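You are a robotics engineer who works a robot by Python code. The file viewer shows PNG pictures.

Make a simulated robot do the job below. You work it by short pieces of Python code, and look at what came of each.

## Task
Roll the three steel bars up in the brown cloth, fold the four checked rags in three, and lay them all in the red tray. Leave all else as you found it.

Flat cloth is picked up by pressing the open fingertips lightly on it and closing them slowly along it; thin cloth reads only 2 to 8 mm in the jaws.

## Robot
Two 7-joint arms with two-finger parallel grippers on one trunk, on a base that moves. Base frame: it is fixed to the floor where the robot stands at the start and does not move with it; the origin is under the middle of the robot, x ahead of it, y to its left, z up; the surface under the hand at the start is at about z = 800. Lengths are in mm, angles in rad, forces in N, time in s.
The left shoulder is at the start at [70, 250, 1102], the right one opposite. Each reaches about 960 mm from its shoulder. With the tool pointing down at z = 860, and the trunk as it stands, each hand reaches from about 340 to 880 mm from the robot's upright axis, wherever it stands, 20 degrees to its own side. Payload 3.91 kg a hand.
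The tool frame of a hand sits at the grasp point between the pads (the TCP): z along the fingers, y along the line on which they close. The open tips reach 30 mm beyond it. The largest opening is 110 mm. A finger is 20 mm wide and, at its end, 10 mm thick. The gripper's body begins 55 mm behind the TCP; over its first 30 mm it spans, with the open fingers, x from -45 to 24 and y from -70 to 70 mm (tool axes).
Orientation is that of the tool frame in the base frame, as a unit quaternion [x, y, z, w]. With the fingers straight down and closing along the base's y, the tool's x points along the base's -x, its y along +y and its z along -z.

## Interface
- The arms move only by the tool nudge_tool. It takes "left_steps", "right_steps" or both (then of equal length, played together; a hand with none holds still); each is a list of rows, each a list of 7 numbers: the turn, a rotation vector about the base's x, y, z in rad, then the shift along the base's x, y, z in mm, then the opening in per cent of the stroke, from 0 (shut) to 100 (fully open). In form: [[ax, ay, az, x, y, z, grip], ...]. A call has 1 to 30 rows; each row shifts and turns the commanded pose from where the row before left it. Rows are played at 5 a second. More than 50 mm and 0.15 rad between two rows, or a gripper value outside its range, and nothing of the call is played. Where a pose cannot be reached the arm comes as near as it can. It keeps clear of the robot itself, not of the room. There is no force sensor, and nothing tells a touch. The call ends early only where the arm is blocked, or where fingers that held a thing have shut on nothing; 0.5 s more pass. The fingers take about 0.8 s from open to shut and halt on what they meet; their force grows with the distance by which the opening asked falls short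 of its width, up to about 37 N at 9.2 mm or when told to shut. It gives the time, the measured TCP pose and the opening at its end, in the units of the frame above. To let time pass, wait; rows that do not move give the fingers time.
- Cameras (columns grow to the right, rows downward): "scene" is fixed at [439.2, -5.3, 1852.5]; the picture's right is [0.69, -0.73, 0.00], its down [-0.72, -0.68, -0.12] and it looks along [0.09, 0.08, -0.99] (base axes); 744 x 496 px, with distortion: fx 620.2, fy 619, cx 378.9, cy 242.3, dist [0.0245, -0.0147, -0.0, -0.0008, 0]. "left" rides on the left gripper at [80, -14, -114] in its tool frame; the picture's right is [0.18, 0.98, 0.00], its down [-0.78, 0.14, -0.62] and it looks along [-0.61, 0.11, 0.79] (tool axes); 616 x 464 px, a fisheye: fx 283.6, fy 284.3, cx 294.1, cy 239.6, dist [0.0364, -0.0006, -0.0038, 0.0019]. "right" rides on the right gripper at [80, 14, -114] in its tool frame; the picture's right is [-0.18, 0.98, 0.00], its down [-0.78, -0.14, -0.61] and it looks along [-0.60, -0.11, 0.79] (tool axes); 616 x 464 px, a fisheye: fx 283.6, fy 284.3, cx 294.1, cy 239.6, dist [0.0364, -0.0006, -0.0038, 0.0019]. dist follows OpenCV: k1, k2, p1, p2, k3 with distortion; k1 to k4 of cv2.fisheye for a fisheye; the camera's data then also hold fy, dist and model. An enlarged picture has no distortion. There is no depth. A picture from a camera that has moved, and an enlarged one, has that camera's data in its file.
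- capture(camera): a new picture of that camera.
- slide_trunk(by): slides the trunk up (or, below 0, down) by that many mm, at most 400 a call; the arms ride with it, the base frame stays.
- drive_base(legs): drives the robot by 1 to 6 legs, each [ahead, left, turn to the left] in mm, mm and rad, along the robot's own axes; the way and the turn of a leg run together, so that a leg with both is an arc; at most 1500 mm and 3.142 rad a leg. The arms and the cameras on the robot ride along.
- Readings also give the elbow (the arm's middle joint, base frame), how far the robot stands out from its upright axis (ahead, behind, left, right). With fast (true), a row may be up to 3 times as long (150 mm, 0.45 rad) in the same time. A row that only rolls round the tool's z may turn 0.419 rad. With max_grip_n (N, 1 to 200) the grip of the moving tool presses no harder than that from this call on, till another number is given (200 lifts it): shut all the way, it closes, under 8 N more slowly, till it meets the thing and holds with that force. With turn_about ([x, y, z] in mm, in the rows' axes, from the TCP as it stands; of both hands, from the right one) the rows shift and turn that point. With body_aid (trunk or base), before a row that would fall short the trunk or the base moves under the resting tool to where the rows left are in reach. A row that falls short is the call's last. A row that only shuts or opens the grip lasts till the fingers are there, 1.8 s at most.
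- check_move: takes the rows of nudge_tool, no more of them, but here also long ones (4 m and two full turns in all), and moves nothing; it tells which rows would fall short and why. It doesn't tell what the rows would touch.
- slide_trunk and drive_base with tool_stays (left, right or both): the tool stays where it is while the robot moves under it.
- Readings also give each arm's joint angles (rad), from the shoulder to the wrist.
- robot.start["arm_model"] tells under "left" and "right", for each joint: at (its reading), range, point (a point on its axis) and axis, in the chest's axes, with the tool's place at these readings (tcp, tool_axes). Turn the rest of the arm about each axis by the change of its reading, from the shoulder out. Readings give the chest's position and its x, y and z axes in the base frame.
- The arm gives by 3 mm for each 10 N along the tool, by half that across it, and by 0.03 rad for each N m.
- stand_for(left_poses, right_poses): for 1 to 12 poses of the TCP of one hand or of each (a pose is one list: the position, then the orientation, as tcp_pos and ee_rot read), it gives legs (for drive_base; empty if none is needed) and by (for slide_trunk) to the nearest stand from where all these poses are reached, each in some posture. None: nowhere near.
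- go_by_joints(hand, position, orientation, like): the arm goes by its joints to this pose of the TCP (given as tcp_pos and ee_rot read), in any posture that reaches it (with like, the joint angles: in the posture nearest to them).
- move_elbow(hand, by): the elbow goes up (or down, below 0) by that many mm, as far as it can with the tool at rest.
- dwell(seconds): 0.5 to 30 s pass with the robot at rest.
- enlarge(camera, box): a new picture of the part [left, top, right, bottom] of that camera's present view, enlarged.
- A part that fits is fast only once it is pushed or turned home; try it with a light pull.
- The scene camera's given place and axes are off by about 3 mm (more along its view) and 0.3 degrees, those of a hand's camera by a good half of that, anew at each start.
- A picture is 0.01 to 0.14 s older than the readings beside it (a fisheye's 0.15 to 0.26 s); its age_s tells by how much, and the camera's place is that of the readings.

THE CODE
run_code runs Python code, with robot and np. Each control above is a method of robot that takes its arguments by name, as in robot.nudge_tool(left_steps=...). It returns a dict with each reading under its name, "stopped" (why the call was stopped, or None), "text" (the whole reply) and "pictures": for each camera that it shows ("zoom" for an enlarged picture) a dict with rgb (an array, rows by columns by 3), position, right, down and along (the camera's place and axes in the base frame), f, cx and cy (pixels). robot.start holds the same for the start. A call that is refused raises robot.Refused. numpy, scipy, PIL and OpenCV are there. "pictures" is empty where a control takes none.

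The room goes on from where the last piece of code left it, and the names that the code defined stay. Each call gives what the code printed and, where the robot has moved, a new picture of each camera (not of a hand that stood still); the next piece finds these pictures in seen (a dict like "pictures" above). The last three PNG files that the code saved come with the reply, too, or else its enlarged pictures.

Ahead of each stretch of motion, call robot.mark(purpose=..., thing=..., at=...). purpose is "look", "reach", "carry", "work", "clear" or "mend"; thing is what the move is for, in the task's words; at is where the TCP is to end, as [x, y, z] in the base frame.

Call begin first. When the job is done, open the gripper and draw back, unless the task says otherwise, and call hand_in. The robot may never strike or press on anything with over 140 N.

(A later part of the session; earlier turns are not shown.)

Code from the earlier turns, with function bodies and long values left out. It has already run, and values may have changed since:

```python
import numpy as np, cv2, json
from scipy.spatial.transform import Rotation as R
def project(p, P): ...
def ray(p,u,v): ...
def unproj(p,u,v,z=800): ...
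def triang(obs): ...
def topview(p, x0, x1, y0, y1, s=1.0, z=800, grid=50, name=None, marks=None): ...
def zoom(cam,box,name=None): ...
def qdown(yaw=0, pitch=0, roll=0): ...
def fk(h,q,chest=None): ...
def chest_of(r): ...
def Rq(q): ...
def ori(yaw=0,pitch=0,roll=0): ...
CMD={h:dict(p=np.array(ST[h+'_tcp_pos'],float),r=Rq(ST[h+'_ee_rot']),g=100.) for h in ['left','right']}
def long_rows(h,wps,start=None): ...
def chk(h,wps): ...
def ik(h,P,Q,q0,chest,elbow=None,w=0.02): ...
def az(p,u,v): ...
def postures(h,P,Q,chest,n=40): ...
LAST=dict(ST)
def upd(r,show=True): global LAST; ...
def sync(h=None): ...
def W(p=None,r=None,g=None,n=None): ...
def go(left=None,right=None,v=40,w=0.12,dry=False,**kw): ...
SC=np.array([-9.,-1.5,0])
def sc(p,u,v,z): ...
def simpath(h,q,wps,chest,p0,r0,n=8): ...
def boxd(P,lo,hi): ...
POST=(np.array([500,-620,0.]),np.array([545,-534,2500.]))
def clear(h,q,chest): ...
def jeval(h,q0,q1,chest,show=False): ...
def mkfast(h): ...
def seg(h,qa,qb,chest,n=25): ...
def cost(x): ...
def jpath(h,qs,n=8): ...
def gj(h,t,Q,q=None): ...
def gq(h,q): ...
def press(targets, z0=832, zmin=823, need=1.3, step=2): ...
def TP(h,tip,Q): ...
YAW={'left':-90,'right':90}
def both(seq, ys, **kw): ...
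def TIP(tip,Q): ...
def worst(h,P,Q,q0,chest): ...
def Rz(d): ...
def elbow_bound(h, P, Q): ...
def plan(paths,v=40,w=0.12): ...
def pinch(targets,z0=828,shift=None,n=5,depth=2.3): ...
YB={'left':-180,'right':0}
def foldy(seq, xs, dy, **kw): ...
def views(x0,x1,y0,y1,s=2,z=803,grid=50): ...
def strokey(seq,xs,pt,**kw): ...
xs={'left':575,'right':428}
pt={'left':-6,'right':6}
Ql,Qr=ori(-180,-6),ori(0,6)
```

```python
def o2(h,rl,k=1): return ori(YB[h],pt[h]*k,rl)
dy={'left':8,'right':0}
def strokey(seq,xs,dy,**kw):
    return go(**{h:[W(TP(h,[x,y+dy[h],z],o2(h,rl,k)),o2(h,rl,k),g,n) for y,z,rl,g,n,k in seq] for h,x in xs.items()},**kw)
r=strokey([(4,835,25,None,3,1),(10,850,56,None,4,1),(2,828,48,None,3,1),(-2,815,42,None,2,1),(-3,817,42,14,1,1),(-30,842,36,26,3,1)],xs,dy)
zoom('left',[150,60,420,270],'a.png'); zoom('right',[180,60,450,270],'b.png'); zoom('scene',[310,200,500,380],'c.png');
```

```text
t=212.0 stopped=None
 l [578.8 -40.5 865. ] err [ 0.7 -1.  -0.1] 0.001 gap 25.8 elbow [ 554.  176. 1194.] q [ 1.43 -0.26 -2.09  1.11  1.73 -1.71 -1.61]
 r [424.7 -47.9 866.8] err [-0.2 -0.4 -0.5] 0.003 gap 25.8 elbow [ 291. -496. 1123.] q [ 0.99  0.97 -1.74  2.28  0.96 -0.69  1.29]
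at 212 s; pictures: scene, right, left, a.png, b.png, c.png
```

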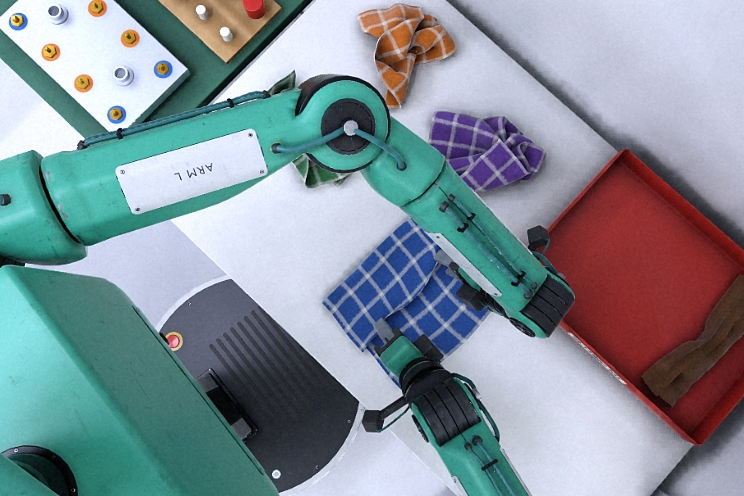

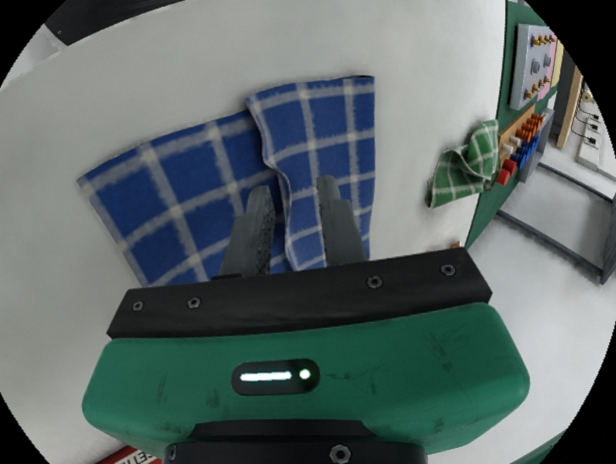

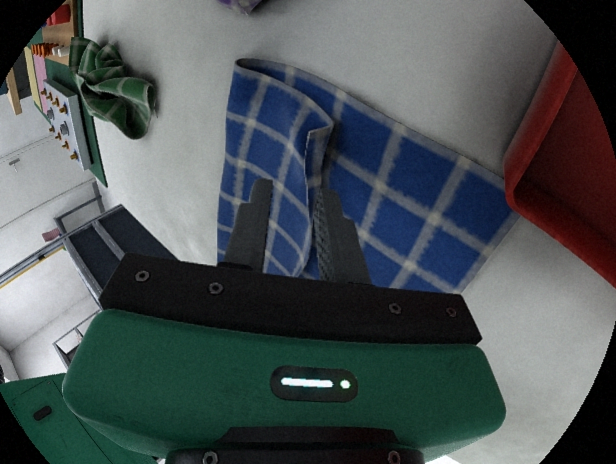

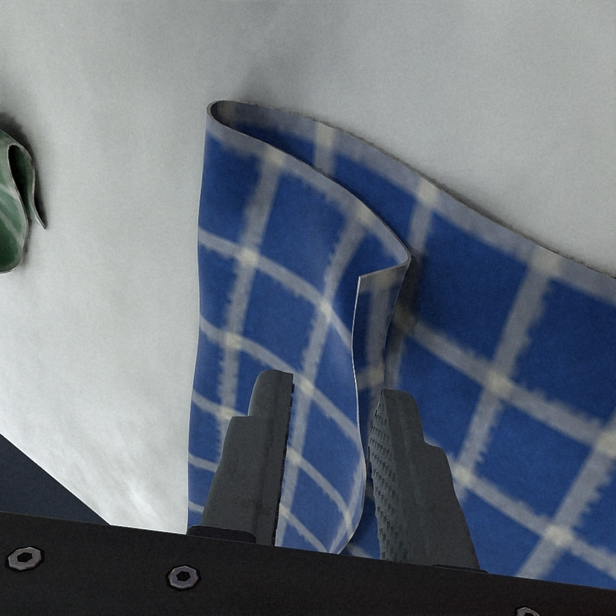

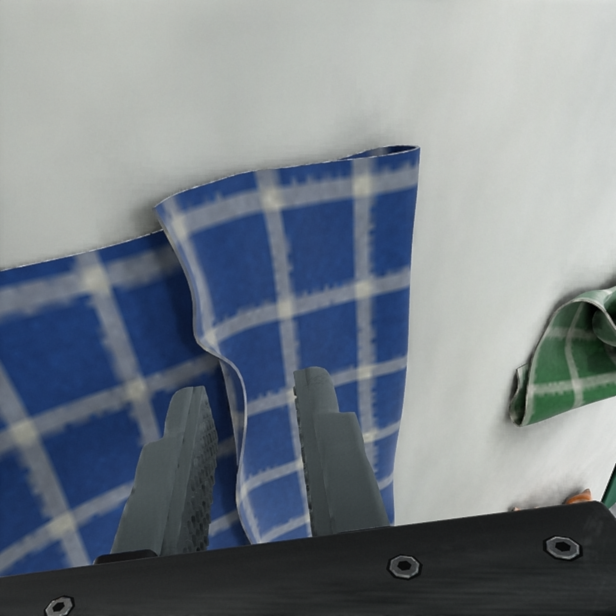

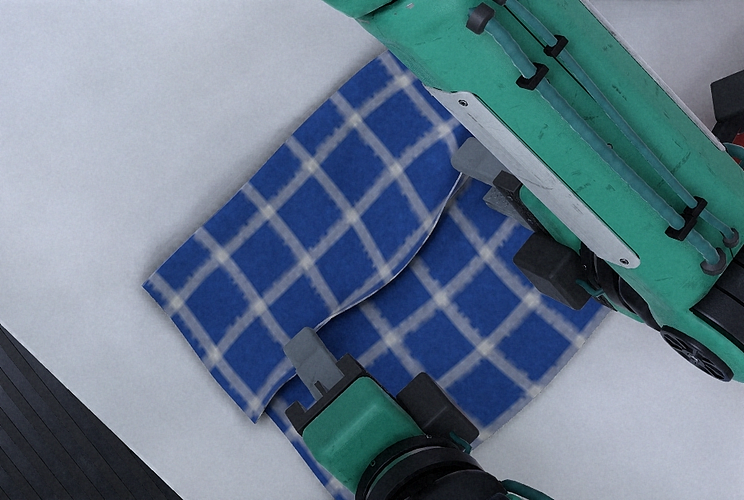

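```python
ch=chest_of(LAST)
for rl in (0,-12,-20):
  for pit in (0,-15,-25):
    o=ori(-90,pit,rl)
    print(rl,pit,chk('left',[([600,50,900],ori(-180)),([700,-80,1090],ori(-110)),(TIP([770,-158,1010],ori(-90,0,rl)),ori(-90,0,rl)),(TIP([655,-158,915],ori(-90,0,rl)),ori(-90,0,rl)),(TIP([755,-158,822],o),o)])['text'][:120])
q=np.array([1.3,1.0,-1.8,1.4,1.5,-1.2,-0.9])
for P,pit in (([770,-340,1060],0),([770,-340,1010],0),([655,-340,915],0),([655,-340,915],-10),([755,-340,822],-20)):
    o=ori(90,pit); print(P,worst('right',TIP(P,o),o,q,ch)[0],round(elbow_bound('right',TIP(P,o),o)))
```

```text
0 0 left hand would fall short: row 5 (row 5: joint 2 at its end (1 is at the shoulder); short by 23.0 mm and 0.0 rad; the l
0 -15 left hand would fall short: row 5 (row 5: joint 2 at its end (1 is at the shoulder); short by 59.0 mm and 0.105 rad; no 
0 -25 left hand would fall short: row 5 (row 5: joint 2 at its end (1 is at the shoulder); short by 75.0 mm and 0.209 rad; no 
-12 0 every row is in reach
-12 -15 left hand would fall short: row 5 (row 5: joint 2 at its end (1 is at the shoulder); short by 28.0 mm and 0.052 rad; the
-12 -25 left hand would fall short: row 5 (row 5: joint 2 at its end (1 is at the shoulder); short by 50.0 mm and 0.14 rad; no c
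-20 0 every row is in reach
-20 -15 left hand would fall short: row 5 (row 5: joint 2 at its end (1 is at the shoulder); short by 14.0 mm and 0.017 rad; the
-20 -25 left hand would fall short: row 5 (row 5: the arm would meet the robot's body; short by 39.0 mm and 0.122 rad; no clear 
[770, -340, 1060] (array([ 414., -443., 1270.]), np.float64(0.3), 46) -443
[770, -340, 1010] (array([ 414., -443., 1248.]), np.float64(0.3), 46) -442
[655, -340, 915] (array([ 332., -503., 1215.]), np.float64(0.1), 40) -503
[655, -340, 915] (array([ 360., -484., 1209.]), np.float64(0.2), 36) -484
[755, -340, 822] (array([ 476., -330., 1145.]), np.float64(1.9), 137) -324
at 212 s; pictures: scene
```

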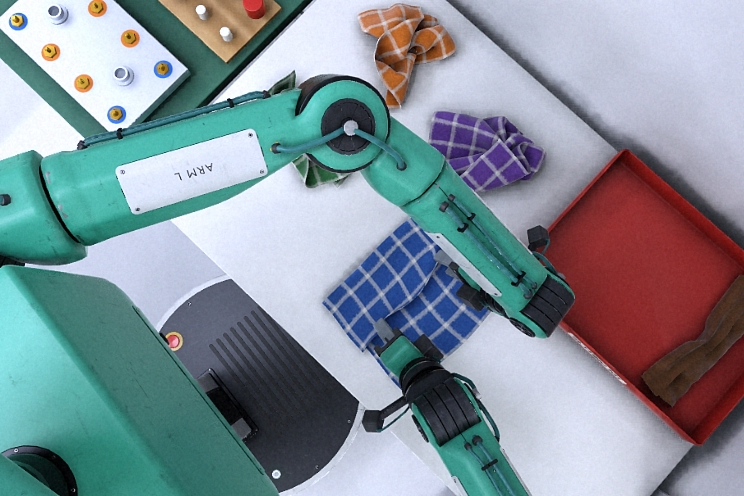

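```python
def margins(b,h,tip,o):
    bx,by,ps,hz=b; c,s=np.cos(ps),np.sin(ps); sg=1 if h=='left' else -1
    ex,ey=np.array([c,s,0]),np.array([-s,c,0]); sh=np.array([bx+6,by-2,hz])+ex*68+ey*250*sg
    wr=np.asarray(tip,float)-o.apply([0,0,220]); d=np.linalg.norm(wr-sh); u=(wr-sh)/d
    a=(400**2-371**2+d*d)/(2*d); rad=np.sqrt(max(400**2-a*a,0))
    out=ey*sg-u*(u@ey*sg); out/=np.linalg.norm(out); E=sh+a*u+rad*out
    m=[760-d,d-300,((E-sh)@ey*sg+125)]
    if h=='right':
        m.append((sh+a*u)[1]-rad*np.sqrt(1-u[1]**2)+515); m.append(boxd(np.linspace(E,wr,12),*POST).min()-75)
    return m
req=[]
for h,y,rl in(('left',-160,-12),('right',-335,0)):
    Y=YAW[h]
    for x,z,pit in[(660,1020,0),(770,915,10),(660,820,25),(790,1020,10),(895,915,25),(790,820,25),(755,820,-20)]: req.append((h,[x,y,z],ori(Y,pit,rl)))
for h,y in(('left',130),('right',-80)):
    for x,z,pit in[(450,802,0),(780,802,10),(800,1150,10),(520,1150,0)]: req.append((h,[x,y,z],ori(YAW[h],pit)))
req+=[('left',[800,390,802],ori(-90)),('left',[520,410,802],ori(-90))]
def score(b): return min(min(margins(b,*r)) for r in req)
res=[]
for bx in (70,90,110,130,150):
  for by in (60,90,120,150):
    for ps in (-0.125,-0.2,-0.28,-0.36,-0.45):
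      for hz in (1120,1160,1200,1259):
        res.append((round(score((bx,by,ps,hz))),bx,by,ps,hz))
res.sort(reverse=True); print(res[:14]); print([(hz,round(score((92,102,-0.125,hz)))) for hz in (1120,1160,1200,1259)])
for b in (res[0][1:],(92,102,-0.125,1160)):
    print(b,[(r[0][0],r[1],np.round(margins(b,*r))) for r in req if min(margins(b,*r))<22])
```

```text
[(4, 150, 120, -0.28, 1259), (3, 110, 120, -0.28, 1160), (1, 130, 120, -0.28, 1200), (-1, 130, 120, -0.28, 1259), (-2, 150, 120, -0.36, 1259), (-3, 130, 150, -0.28, 1200), (-4, 150, 150, -0.28, 1259), (-4, 150, 120, -0.28, 1200), (-4, 110, 120, -0.28, 1200), (-5, 130, 120, -0.36, 1200), (-5, 110, 120, -0.28, 1120), (-6, 130, 120, -0.2, 1200), (-6, 130, 120, -0.28, 1160), (-7, 150, 150, -0.28, 1200)]
[(1120, -69), (1160, -69), (1200, -69), (1259, -72)]
(150, 120, -0.28, 1259) [('l', [755, -160, 820], array([ 14., 446.,  65.])), ('r', [660, -335, 1020], array([216., 244., 422.,  15.,  32.])), ('r', [660, -335, 820], array([243., 217., 447.,   4.,  64.])), ('r', [755, -335, 820], array([ 18., 442., 228., 173., 118.]))]
(92, 102, -0.125, 1160) [('l', [895, -160, 915], array([ -1., 461., -18.])), ('l', [755, -160, 820], array([-33., 493., -69.])), ('r', [660, -335, 1020], array([199., 261., 444.,  12.,  29.])), ('r', [660, -335, 820], array([271., 189., 480., -16.,  56.]))]
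at 212 s; pictures: none, as the robot has not moved
```

```python
robot.mark(purpose='reach',thing='blue rag',at=[412,68,832])
Ql,Qr=ori(-180,-10),ori(0,0)
r=go(left=[W(TP('left',[585,20,850],ori(-180,-8,15)),ori(-180,-8,15),28),W(TP('left',[590,68,826],Ql),Ql,30)],right=[W(TP('right',[420,15,850],ori(0,3,15)),ori(0,3,15),28),W(TP('right',[414,68,826],Qr),Qr,30)])
bx,by,ps=LAST['robot x, y, heading']; tgt=np.array([138,122]); dps=-0.28-ps; m=ps+dps/2
d=tgt-[bx,by]; leg=[float(d[0]*np.cos(m)+d[1]*np.sin(m)),float(-d[0]*np.sin(m)+d[1]*np.cos(m)),float(dps)]; print(leg)
r=robot.drive_base(legs=[leg],tool_stays='both'); upd(r); print(r['robot x, y, heading'],r['chest position']); sync()
V=views(340,660,-160,130,3,z=806,grid=20)
```

```text
t=214.2 stopped=None
 l [594.5  67.3 854.4] err [-0.7 -0.7 -0.1] 0.002 gap 28.8 elbow [ 586.  404. 1197.] q [ 1.43  0.33 -1.96  1.65  1.57 -1.17 -1.7 ]
 r [412.8  68.2 857.4] err [-1.2  0.2  0.2] 0.007 gap 28.8 elbow [ 459. -296. 1076.] q [ 1.09  0.3  -1.78  2.11  0.99 -1.53  1.76]
[41.17327497634717, 29.176898870889346, -0.15500000000000003]
t=216.1 stopped=None
 l [596.9  69.3 854.2] err [ 1.7  1.3 -0.3] 0.008 gap 28.8 elbow [ 670.  402. 1204.] q [ 1.44  0.47 -2.01  1.87  1.48 -1.1  -1.46]
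 r [415.2  70.3 856.8] err [ 1.2  2.3 -0.4] 0.007 gap 28.8 elbow [ 454. -296. 1068.] q [ 1.08  0.21 -1.84  2.15  0.96 -1.55  1.73]
[139.6, 120.0, -0.276] [146.6, 121.5, 1258.4]
at 216 s; pictures: scene, right, left, a.png, b.png, c.png
```

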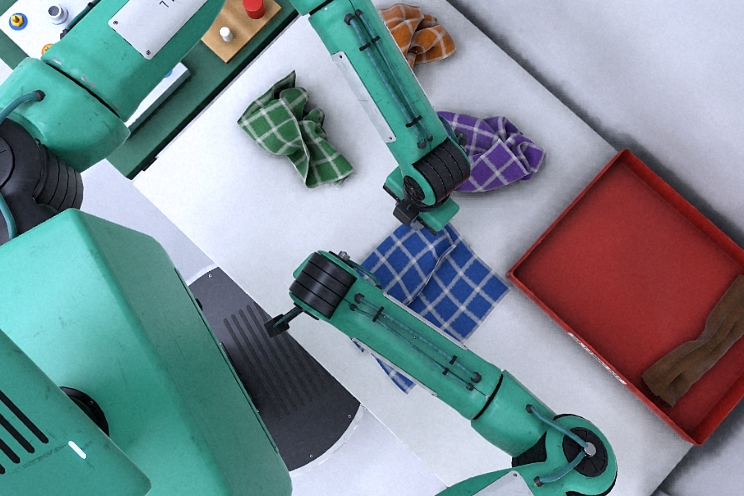

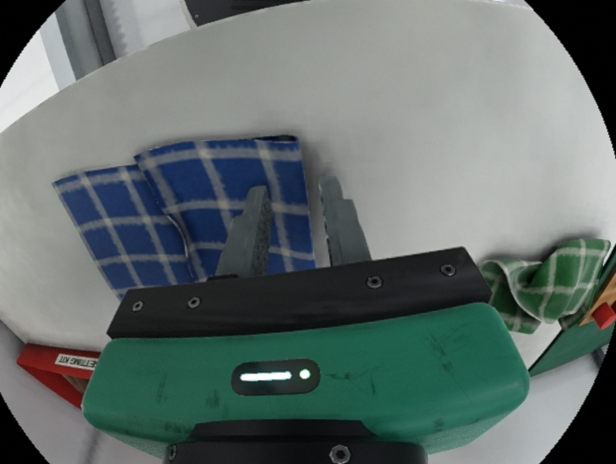

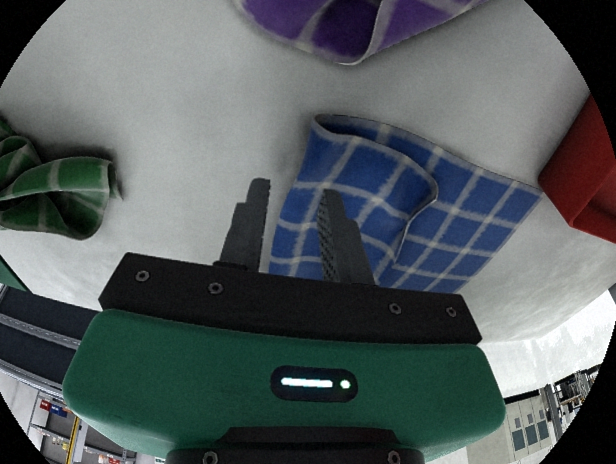

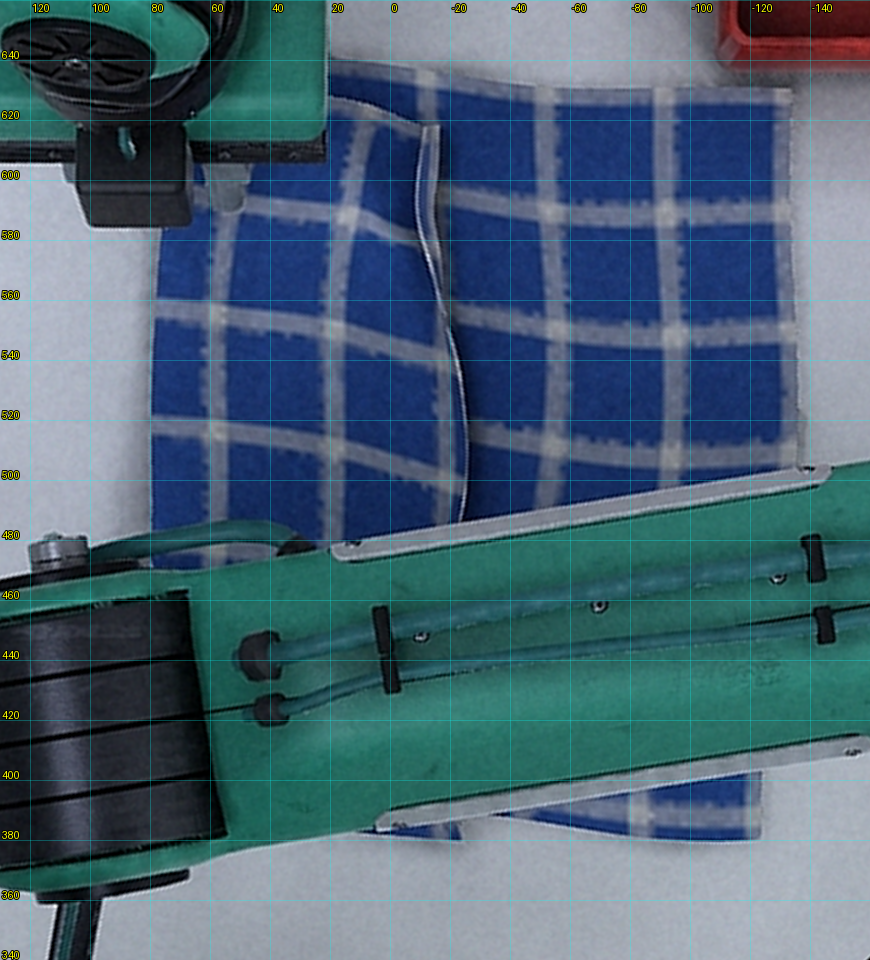

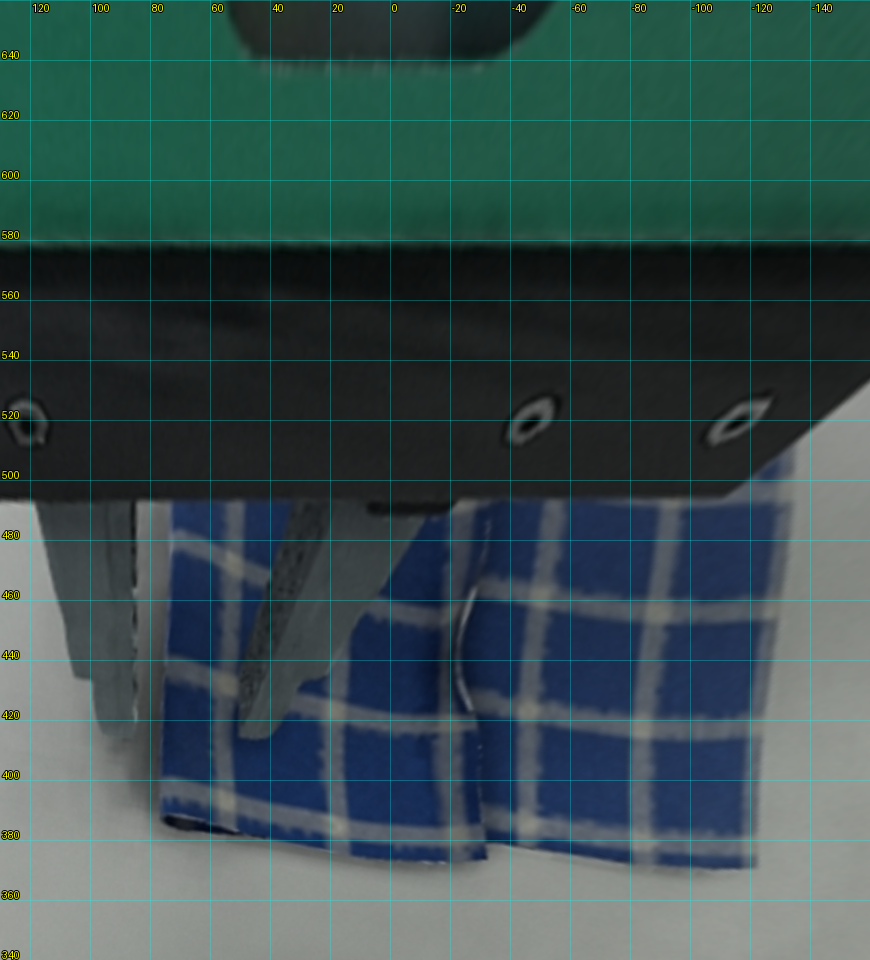

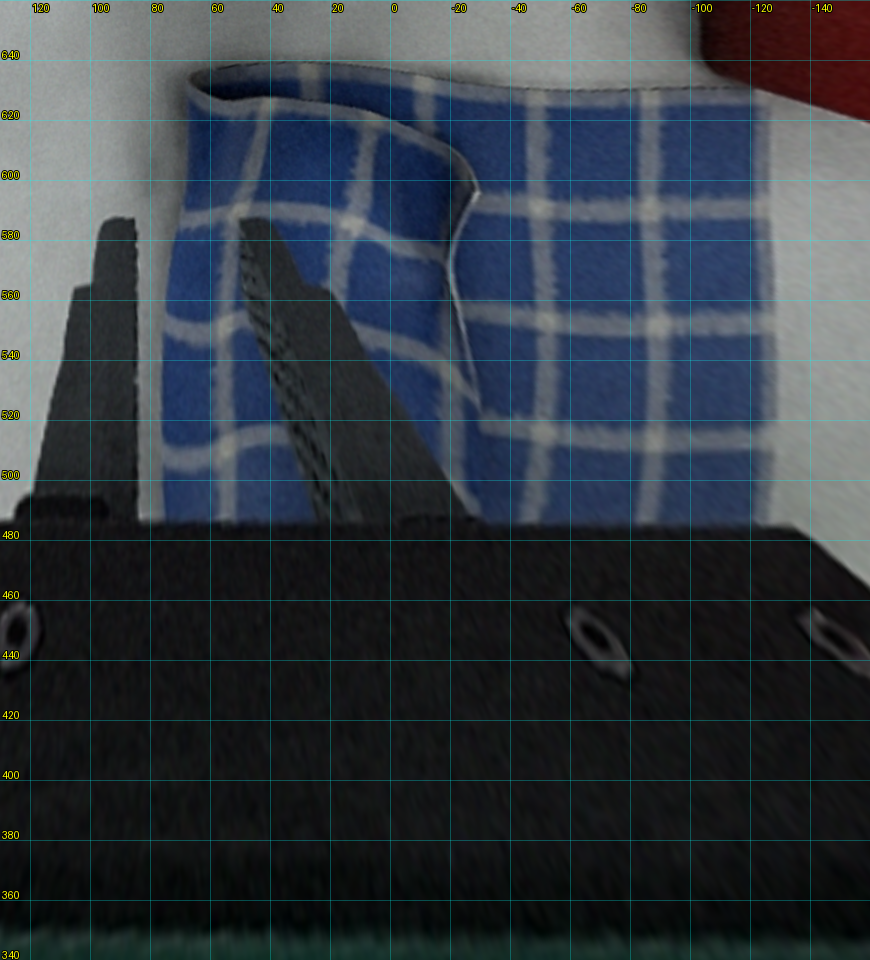

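```python
CMD['left']['r']=Rq(LAST['left_ee_rot'])
go(left=[W([601,59,842],Ql,n=2)],right=[W([416,64.5,842],Qr,n=2)])
print(press({'left':(601,59),'right':(416,64.5)},z0=831,need=1.0,step=1.5))
zl,zr=[LAST[h+'_tcp_pos'][2]-1.2 for h in('left','right')]
r=go(left=[W([601,71,zl],None,4,n=5),W(None,None,0,n=1)],right=[W([416,76.5,zr],None,4,n=5),W(None,None,0,n=1)])
zoom('left',[150,60,420,270],'a.png'); zoom('right',[180,60,450,270],'b.png');
```

```text
t=217.7 stopped=None
 l [600.   58.8 842. ] err [-1.  -0.2  0. ] 0.005 gap 28.8 elbow [ 670.  389. 1195.] q [ 1.42  0.44 -2.01  1.82  1.48 -1.1  -1.47]
 r [416.   63.4 841.4] err [ 0.  -1.1 -0.6] 0.008 gap 28.8 elbow [ 448. -302. 1063.] q [ 1.07  0.23 -1.86  2.13  0.94 -1.53  1.71]
t=218.9 stopped=None
 l [600.   58.9 831.3] err [-1.  -0.1  0.3] 0.005 gap 28.8 elbow [ 669.  388. 1188.] q [ 1.4   0.43 -2.01  1.8   1.46 -1.09 -1.47]
 r [415.5  62.6 833.4] err [-0.5 -1.9  2.4] 0.005 gap 28.5 elbow [ 444. -305. 1059.] q [ 1.05  0.24 -1.87  2.12  0.92 -1.51  1.7 ]
t=219.3 stopped=None
 l [600.1  59.  831.1] err [-0.9  0.   1.6] 0.006 gap 29.1 elbow [ 669.  388. 1188.] q [ 1.4   0.43 -2.01  1.8   1.46 -1.09 -1.48]
 r [415.4  62.7 833.5] err [-0.6 -1.8  2.5] 0.005 gap 28.8 elbow [ 444. -305. 1059.] q [ 1.05  0.24 -1.87  2.12  0.92 -1.51  1.7 ]
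{'left': 1.6000000000000227, 'right': 2.5}
t=226.0 stopped=None
 l [599.8  70.5 831.8] err [-1.2 -0.5  1.9] 0.007 gap 2.1 elbow [ 668.  400. 1189.] q [ 1.4   0.46 -2.02  1.82  1.46 -1.09 -1.49]
 r [415.5  74.8 833.3] err [-0.5 -1.7  1. ] 0.007 gap 2.7 elbow [ 448. -293. 1055.] q [ 1.04  0.21 -1.86  2.1   0.92 -1.52  1.71]
at 226 s; pictures: scene, right, left, a.png, b.png
```

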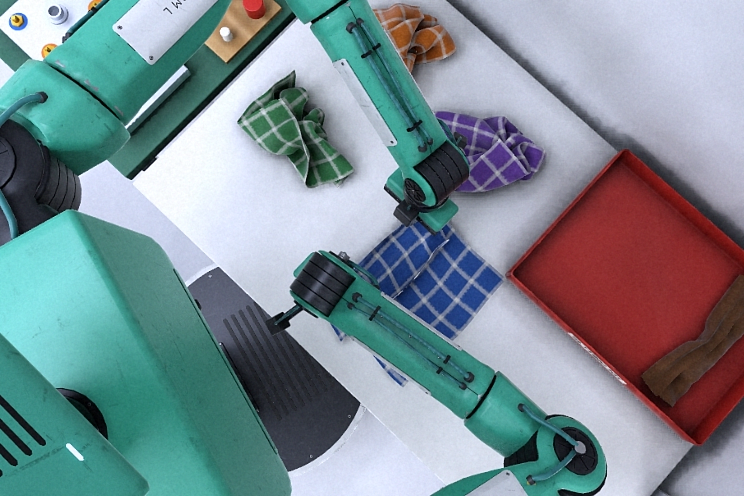

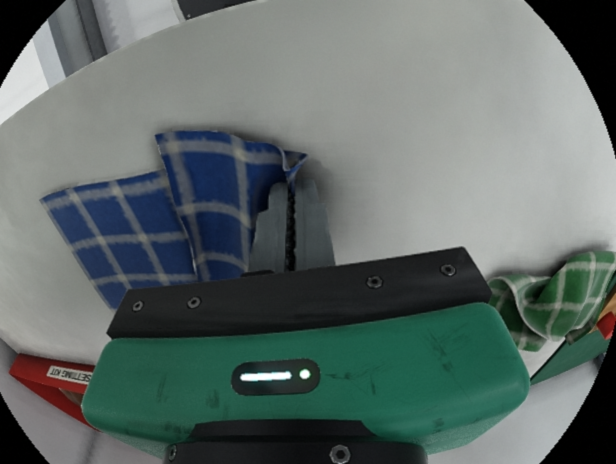

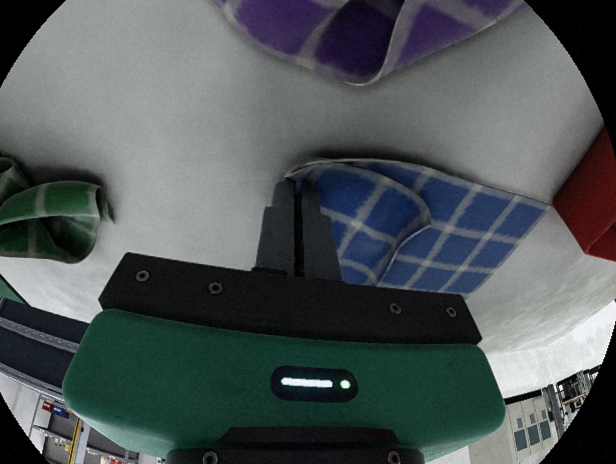

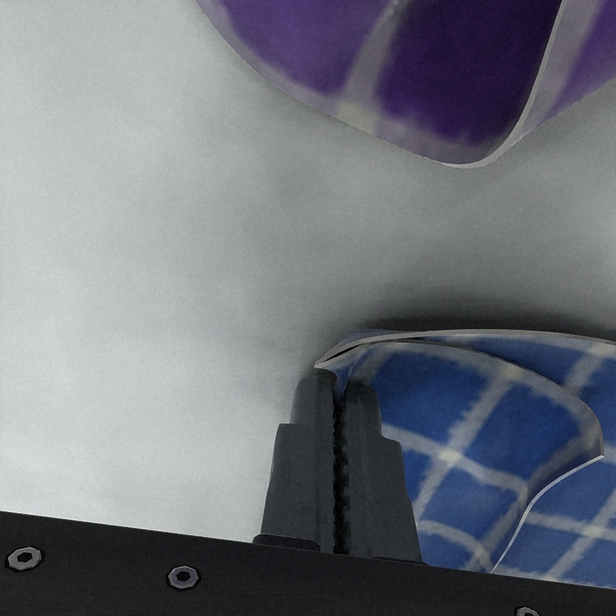

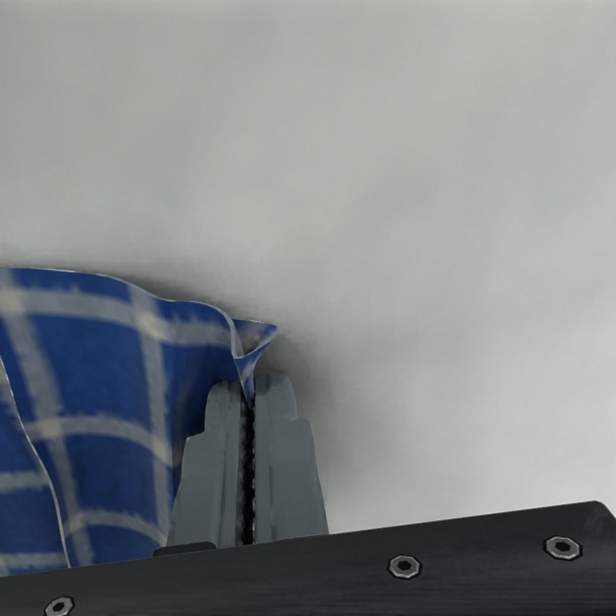

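```python
def Ry(d): return R.from_rotvec([0,-np.radians(d),0])   # d>0: fingers point forward
PAIR=dict(left=ori(-90,0,-10),right=ori(90),s=180,dl=np.zeros(3),dr=np.zeros(3))
def pairW(c,phi=0,lean=0,g=None,n=None,s=None):
    s=s or PAIR['s']; out={}
    for h,sg,d in(('left',1,PAIR['dl']),('right',-1,PAIR['dr'])):
        Q=Rz(phi)*Ry(lean)*PAIR[h]; tip=np.array(c,float)+Rz(phi).apply(np.array([0,sg*s/2,0])+d)
        out[h]=W(TP(h,tip,Q),Q,g,n)
    return out
def pair(seq,**kw): return go(left=[a['left'] for a in seq],right=[a['right'] for a in seq],**kw)
robot.mark(purpose='carry',thing='blue rag',at=[755,-339,850])
r=pair([pairW([505,62,840],-90,n=2),pairW([505,20,930],-90),pairW([520,-20,1040],-82),pairW([590,-80,1078],-52),pairW([715,-200,1078],-14),pairW([772,-249,1060],0,n=3)],v=36)
zoom('left',[120,0,470,280],'a.png'); zoom('right',[120,0,470,280],'b.png');
```

```text
t=232.0 stopped=None
 l [ 771.8 -154.5 1087.3] err [-0.2 -0.7 -1.2] 0.004 gap 2.1 elbow [ 656.  233. 1326.] q [ 1.75  0.04 -1.83  1.13  1.89 -1.25 -0.26]
 r [ 772.5 -340.7 1090.5] err [ 0.5 -1.7 -0.7] 0.007 gap 2.7 elbow [ 412. -431. 1240.] q [ 1.51  0.59 -1.38  1.19  1.46 -1.7  -1.26]
at 232 s; pictures: scene, right, left, a.png, b.png
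```

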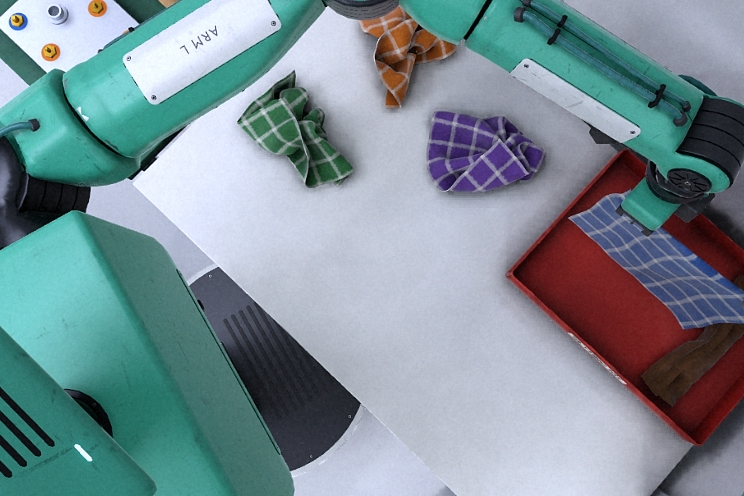

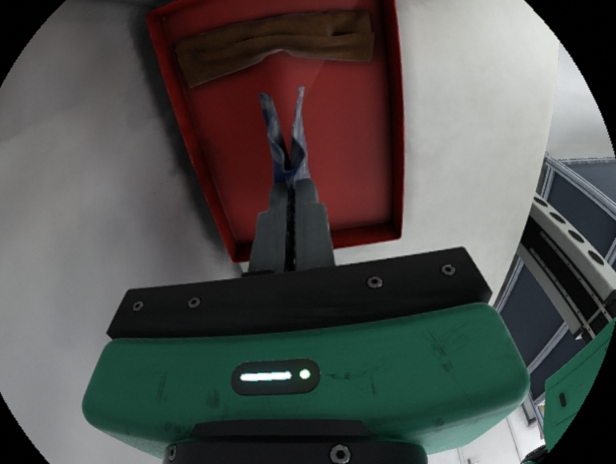

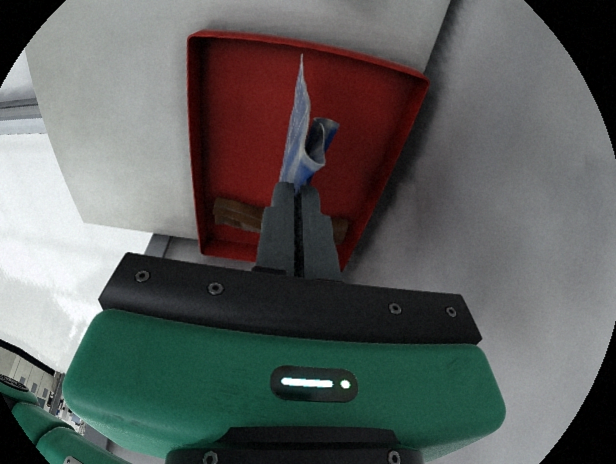

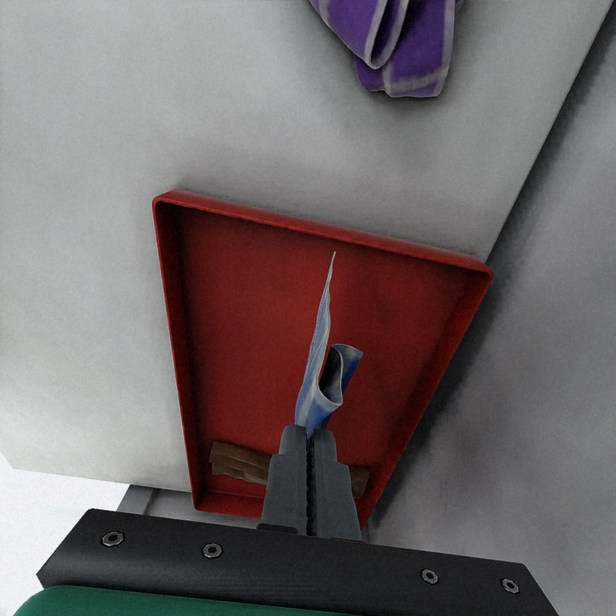

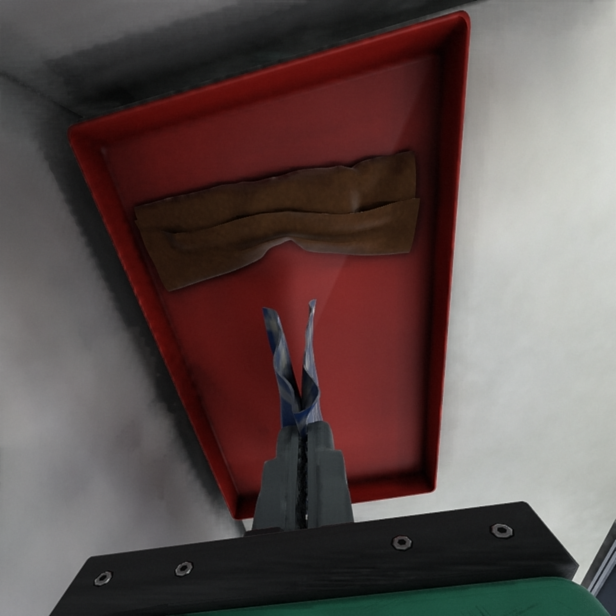

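```python
za=zoom('left',[120,0,470,280]); zb=zoom('right',[120,0,470,280]); zs=zoom('scene',[550,170,744,350],'a.png')
def shifted(p):
    q=dict(p); q['position']=np.asarray(p['position'])+SC; return q
SC=np.array([-7.,-1.5,0])
S0=shifted(robot.capture(camera='scene')['pictures']['scene'])
print(triang([(S0,569,217),(za,334,252)]),triang([(S0,684,329),(zb,314,299)]))
print('rim',unproj(za,153,201,842).round(),unproj(za,493,274,842).round(),'floor',unproj(za,178,210,804).round(),unproj(za,462,272,804).round())
print('roll',[unproj(zb,u,v,810).round() for u,v in [(168,291),(290,239),(413,253),(414,151),(135,207)]])
```

```text
(array([ 784.74610418, -129.61447653,  795.10806184]), [array([2. , 0.7]), array([-0.3, -4.4])]) (array([ 756.26018672, -373.21414708,  845.53295518]), [array([ 0.1, -0.9]), array([ 1.1, -1.1])])
rim [ 633. -117.  842.] [ 924. -114.  842.] floor [ 640. -126.  804.] [ 913. -124.  804.]
roll [array([ 904., -401.,  810.]), array([ 772., -421.,  810.]), array([ 656., -389.,  810.]), array([ 657., -459.,  810.]), array([ 905., -468.,  810.])]
at 234 s; pictures: a.png
```

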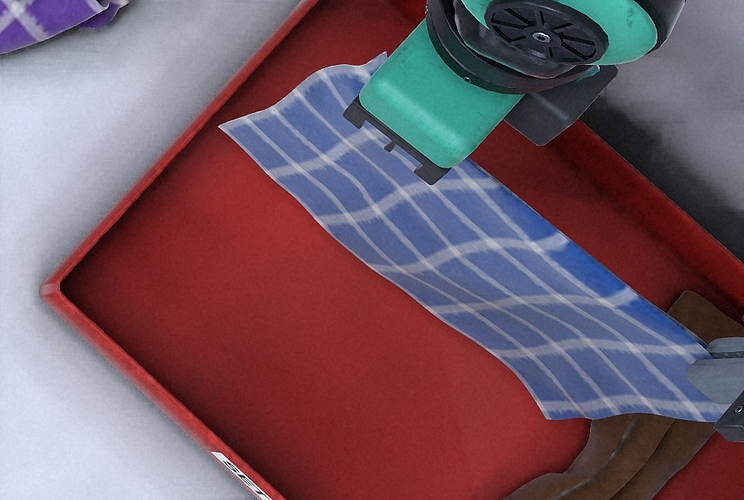

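```python
robot.mark(purpose='work',thing='blue rag',at=[762,-347,846])
r=pair([pairW([778,-257,1030],n=2),pairW([757,-257,1008],n=2),pairW([705,-257,965],n=4),pairW([656,-257,921],n=4)])
zoom('left',[150,20,450,280],'a.png'); zoom('right',[150,20,450,280],'b.png'); zoom('scene',[510,170,720,400],'c.png');
```

```text
t=237.3 stopped=None
 l [ 654.5 -162.8  949.8] err [-1.5 -1.   0.3] 0.004 gap 2.1 elbow [ 657.  216. 1280.] q [ 1.64  0.   -1.98  1.41  1.7  -1.    0.08]
 r [ 655.6 -348.   951.7] err [-0.4 -1.  -0.5] 0.007 gap 2.7 elbow [ 313. -490. 1179.] q [ 1.26  0.86 -1.42  1.6   1.37 -1.49 -1.12]
at 238 s; pictures: scene, right, left, a.png, b.png, c.png
```

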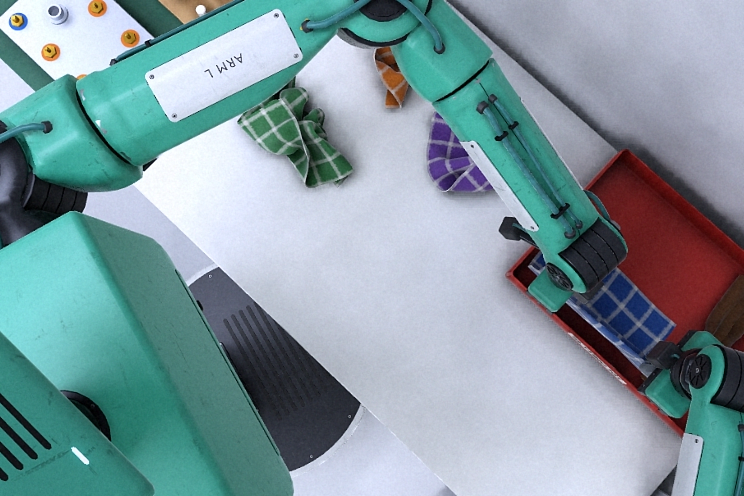

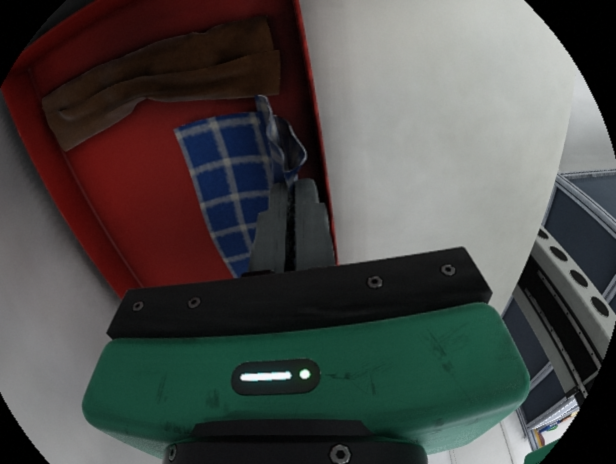

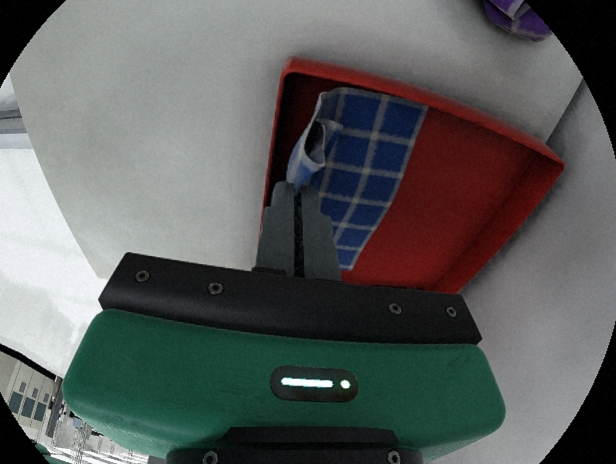

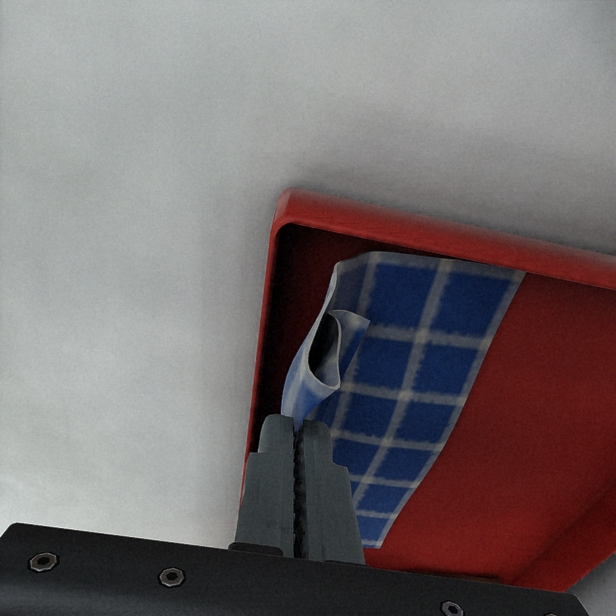

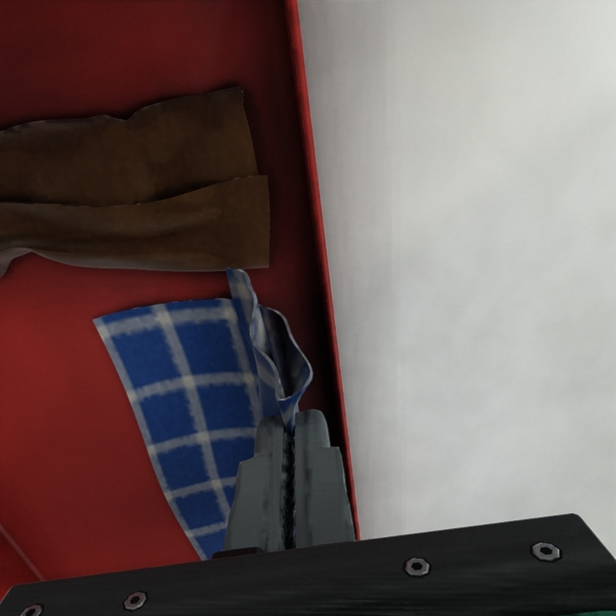

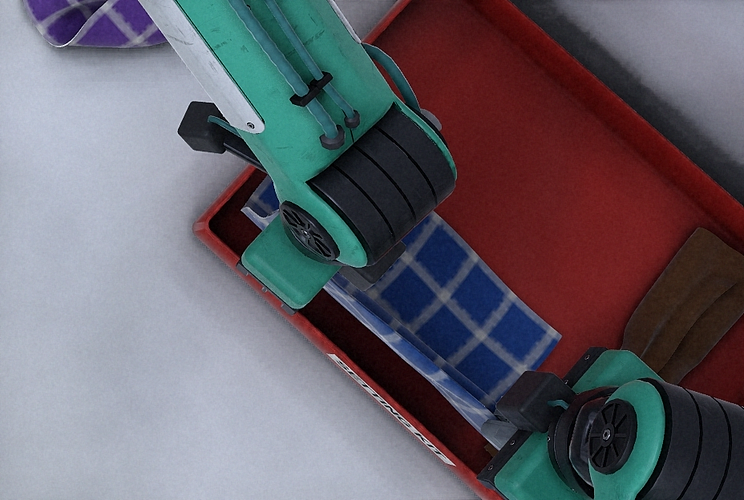

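```python
za=zoom('left',[150,20,450,280]); zb=zoom('right',[150,20,450,280])
el=[unproj(za,u,v,805).round() for u,v in [(527,272),(470,400),(380,546)]]; er=[unproj(zb,u,v,805).round() for u,v in [(93,320),(165,495)]]; print(el,er)
xe=np.mean([e[0] for e in el+er]); print(xe)
r=pair([pairW([672,-257,900],0,-4,n=2),pairW([715,-257,858],0,-18,n=4),pairW([xe-13,-257,826],0,-28,n=3)])
zoom('left',[150,20,450,280],'a.png'); zoom('right',[150,20,450,280],'b.png'); zoom('scene',[510,170,720,400],'c.png');
```

```text
[array([ 768., -126.,  805.]), array([ 776., -205.,  805.]), array([ 770., -373.,  805.])] [array([ 768., -381.,  805.]), array([ 773., -252.,  805.])]
771.0
rows 9 check: left hand would fall short: row 9 (row 9: the arm is stretched; short by 13.0 mm and 0.035 rad; the last pose is in reach with the trunk moved by -50.0 mm; with body_aid the robot looks for a place from which the rows are in reach)
right hand would fall short: row 9 (row 9: the arm is stretched; short by 11.0 mm and 0.035 rad; the last pose is in reach with the trunk moved by -100.0 mm; with body_aid the robot looks for a place from which the rows are in reach)
Traceback (most recent call last):
  File "code80", line 5, in <module>
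    r=pair([pairW([672,-257,900],0,-4,n=2),pairW([715,-257,858],0,-18,n=4),pairW([xe-13,-257,826],0,-28,n=3)])
  File "code77", line 10, in pair
    def pair(seq,**kw): return go(left=[a['left'] for a in seq],right=[a['right'] for a in seq],**kw)
                               ~~^^^^^^^^^^^^^^^^^^^^^^^^^^^^^^^^^^^^^^^^^^^^^^^^^^^^^^^^^^^^^^^^^^^^
  File "code11", line 56, in go
    raise RuntimeError('not in reach')
RuntimeError: not in reach
at 238 s; pictures: scene, 393_zoom.png, 394_zoom.png
```

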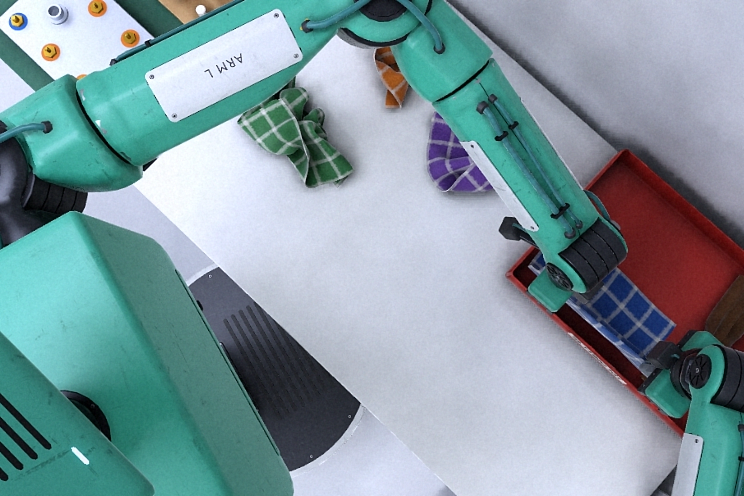

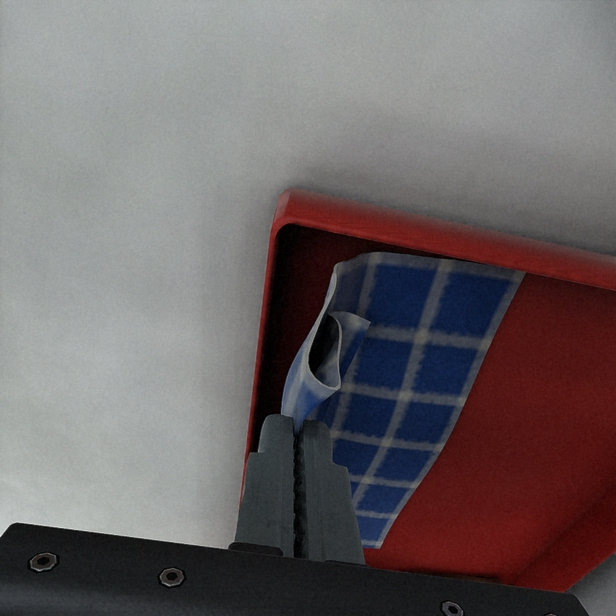

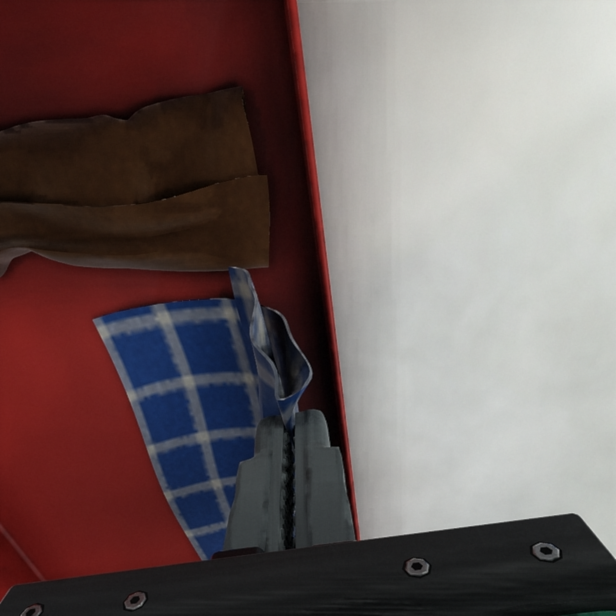

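```python
r=pair([pairW([673,-257,902],0,-4,n=2),pairW([720,-257,860],0,-14,n=4),pairW([762,-257,821],0,-18,n=4)])
zoom('left',[150,20,450,280],'a.png'); zoom('right',[150,20,450,280],'b.png'); zoom('scene',[510,170,720,400],'c.png');
```

```text
t=241.1 stopped=None
 l [ 770.6 -162.   848. ] err [-0.5 -0.2 -0.1] 0.002 gap 2.1 elbow [ 612.  153. 1149.] q [ 1.3  -0.18 -1.83  0.49  1.99 -1.28 -0.68]
 r [ 771.7 -347.8  850.6] err [ 0.4 -0.8 -0.1] 0.003 gap 2.7 elbow [ 470. -329. 1138.] q [ 1.25  0.28 -1.51  0.56  1.43 -1.61 -1.56]
at 241 s; pictures: scene, right, left, a.png, b.png, c.png
```

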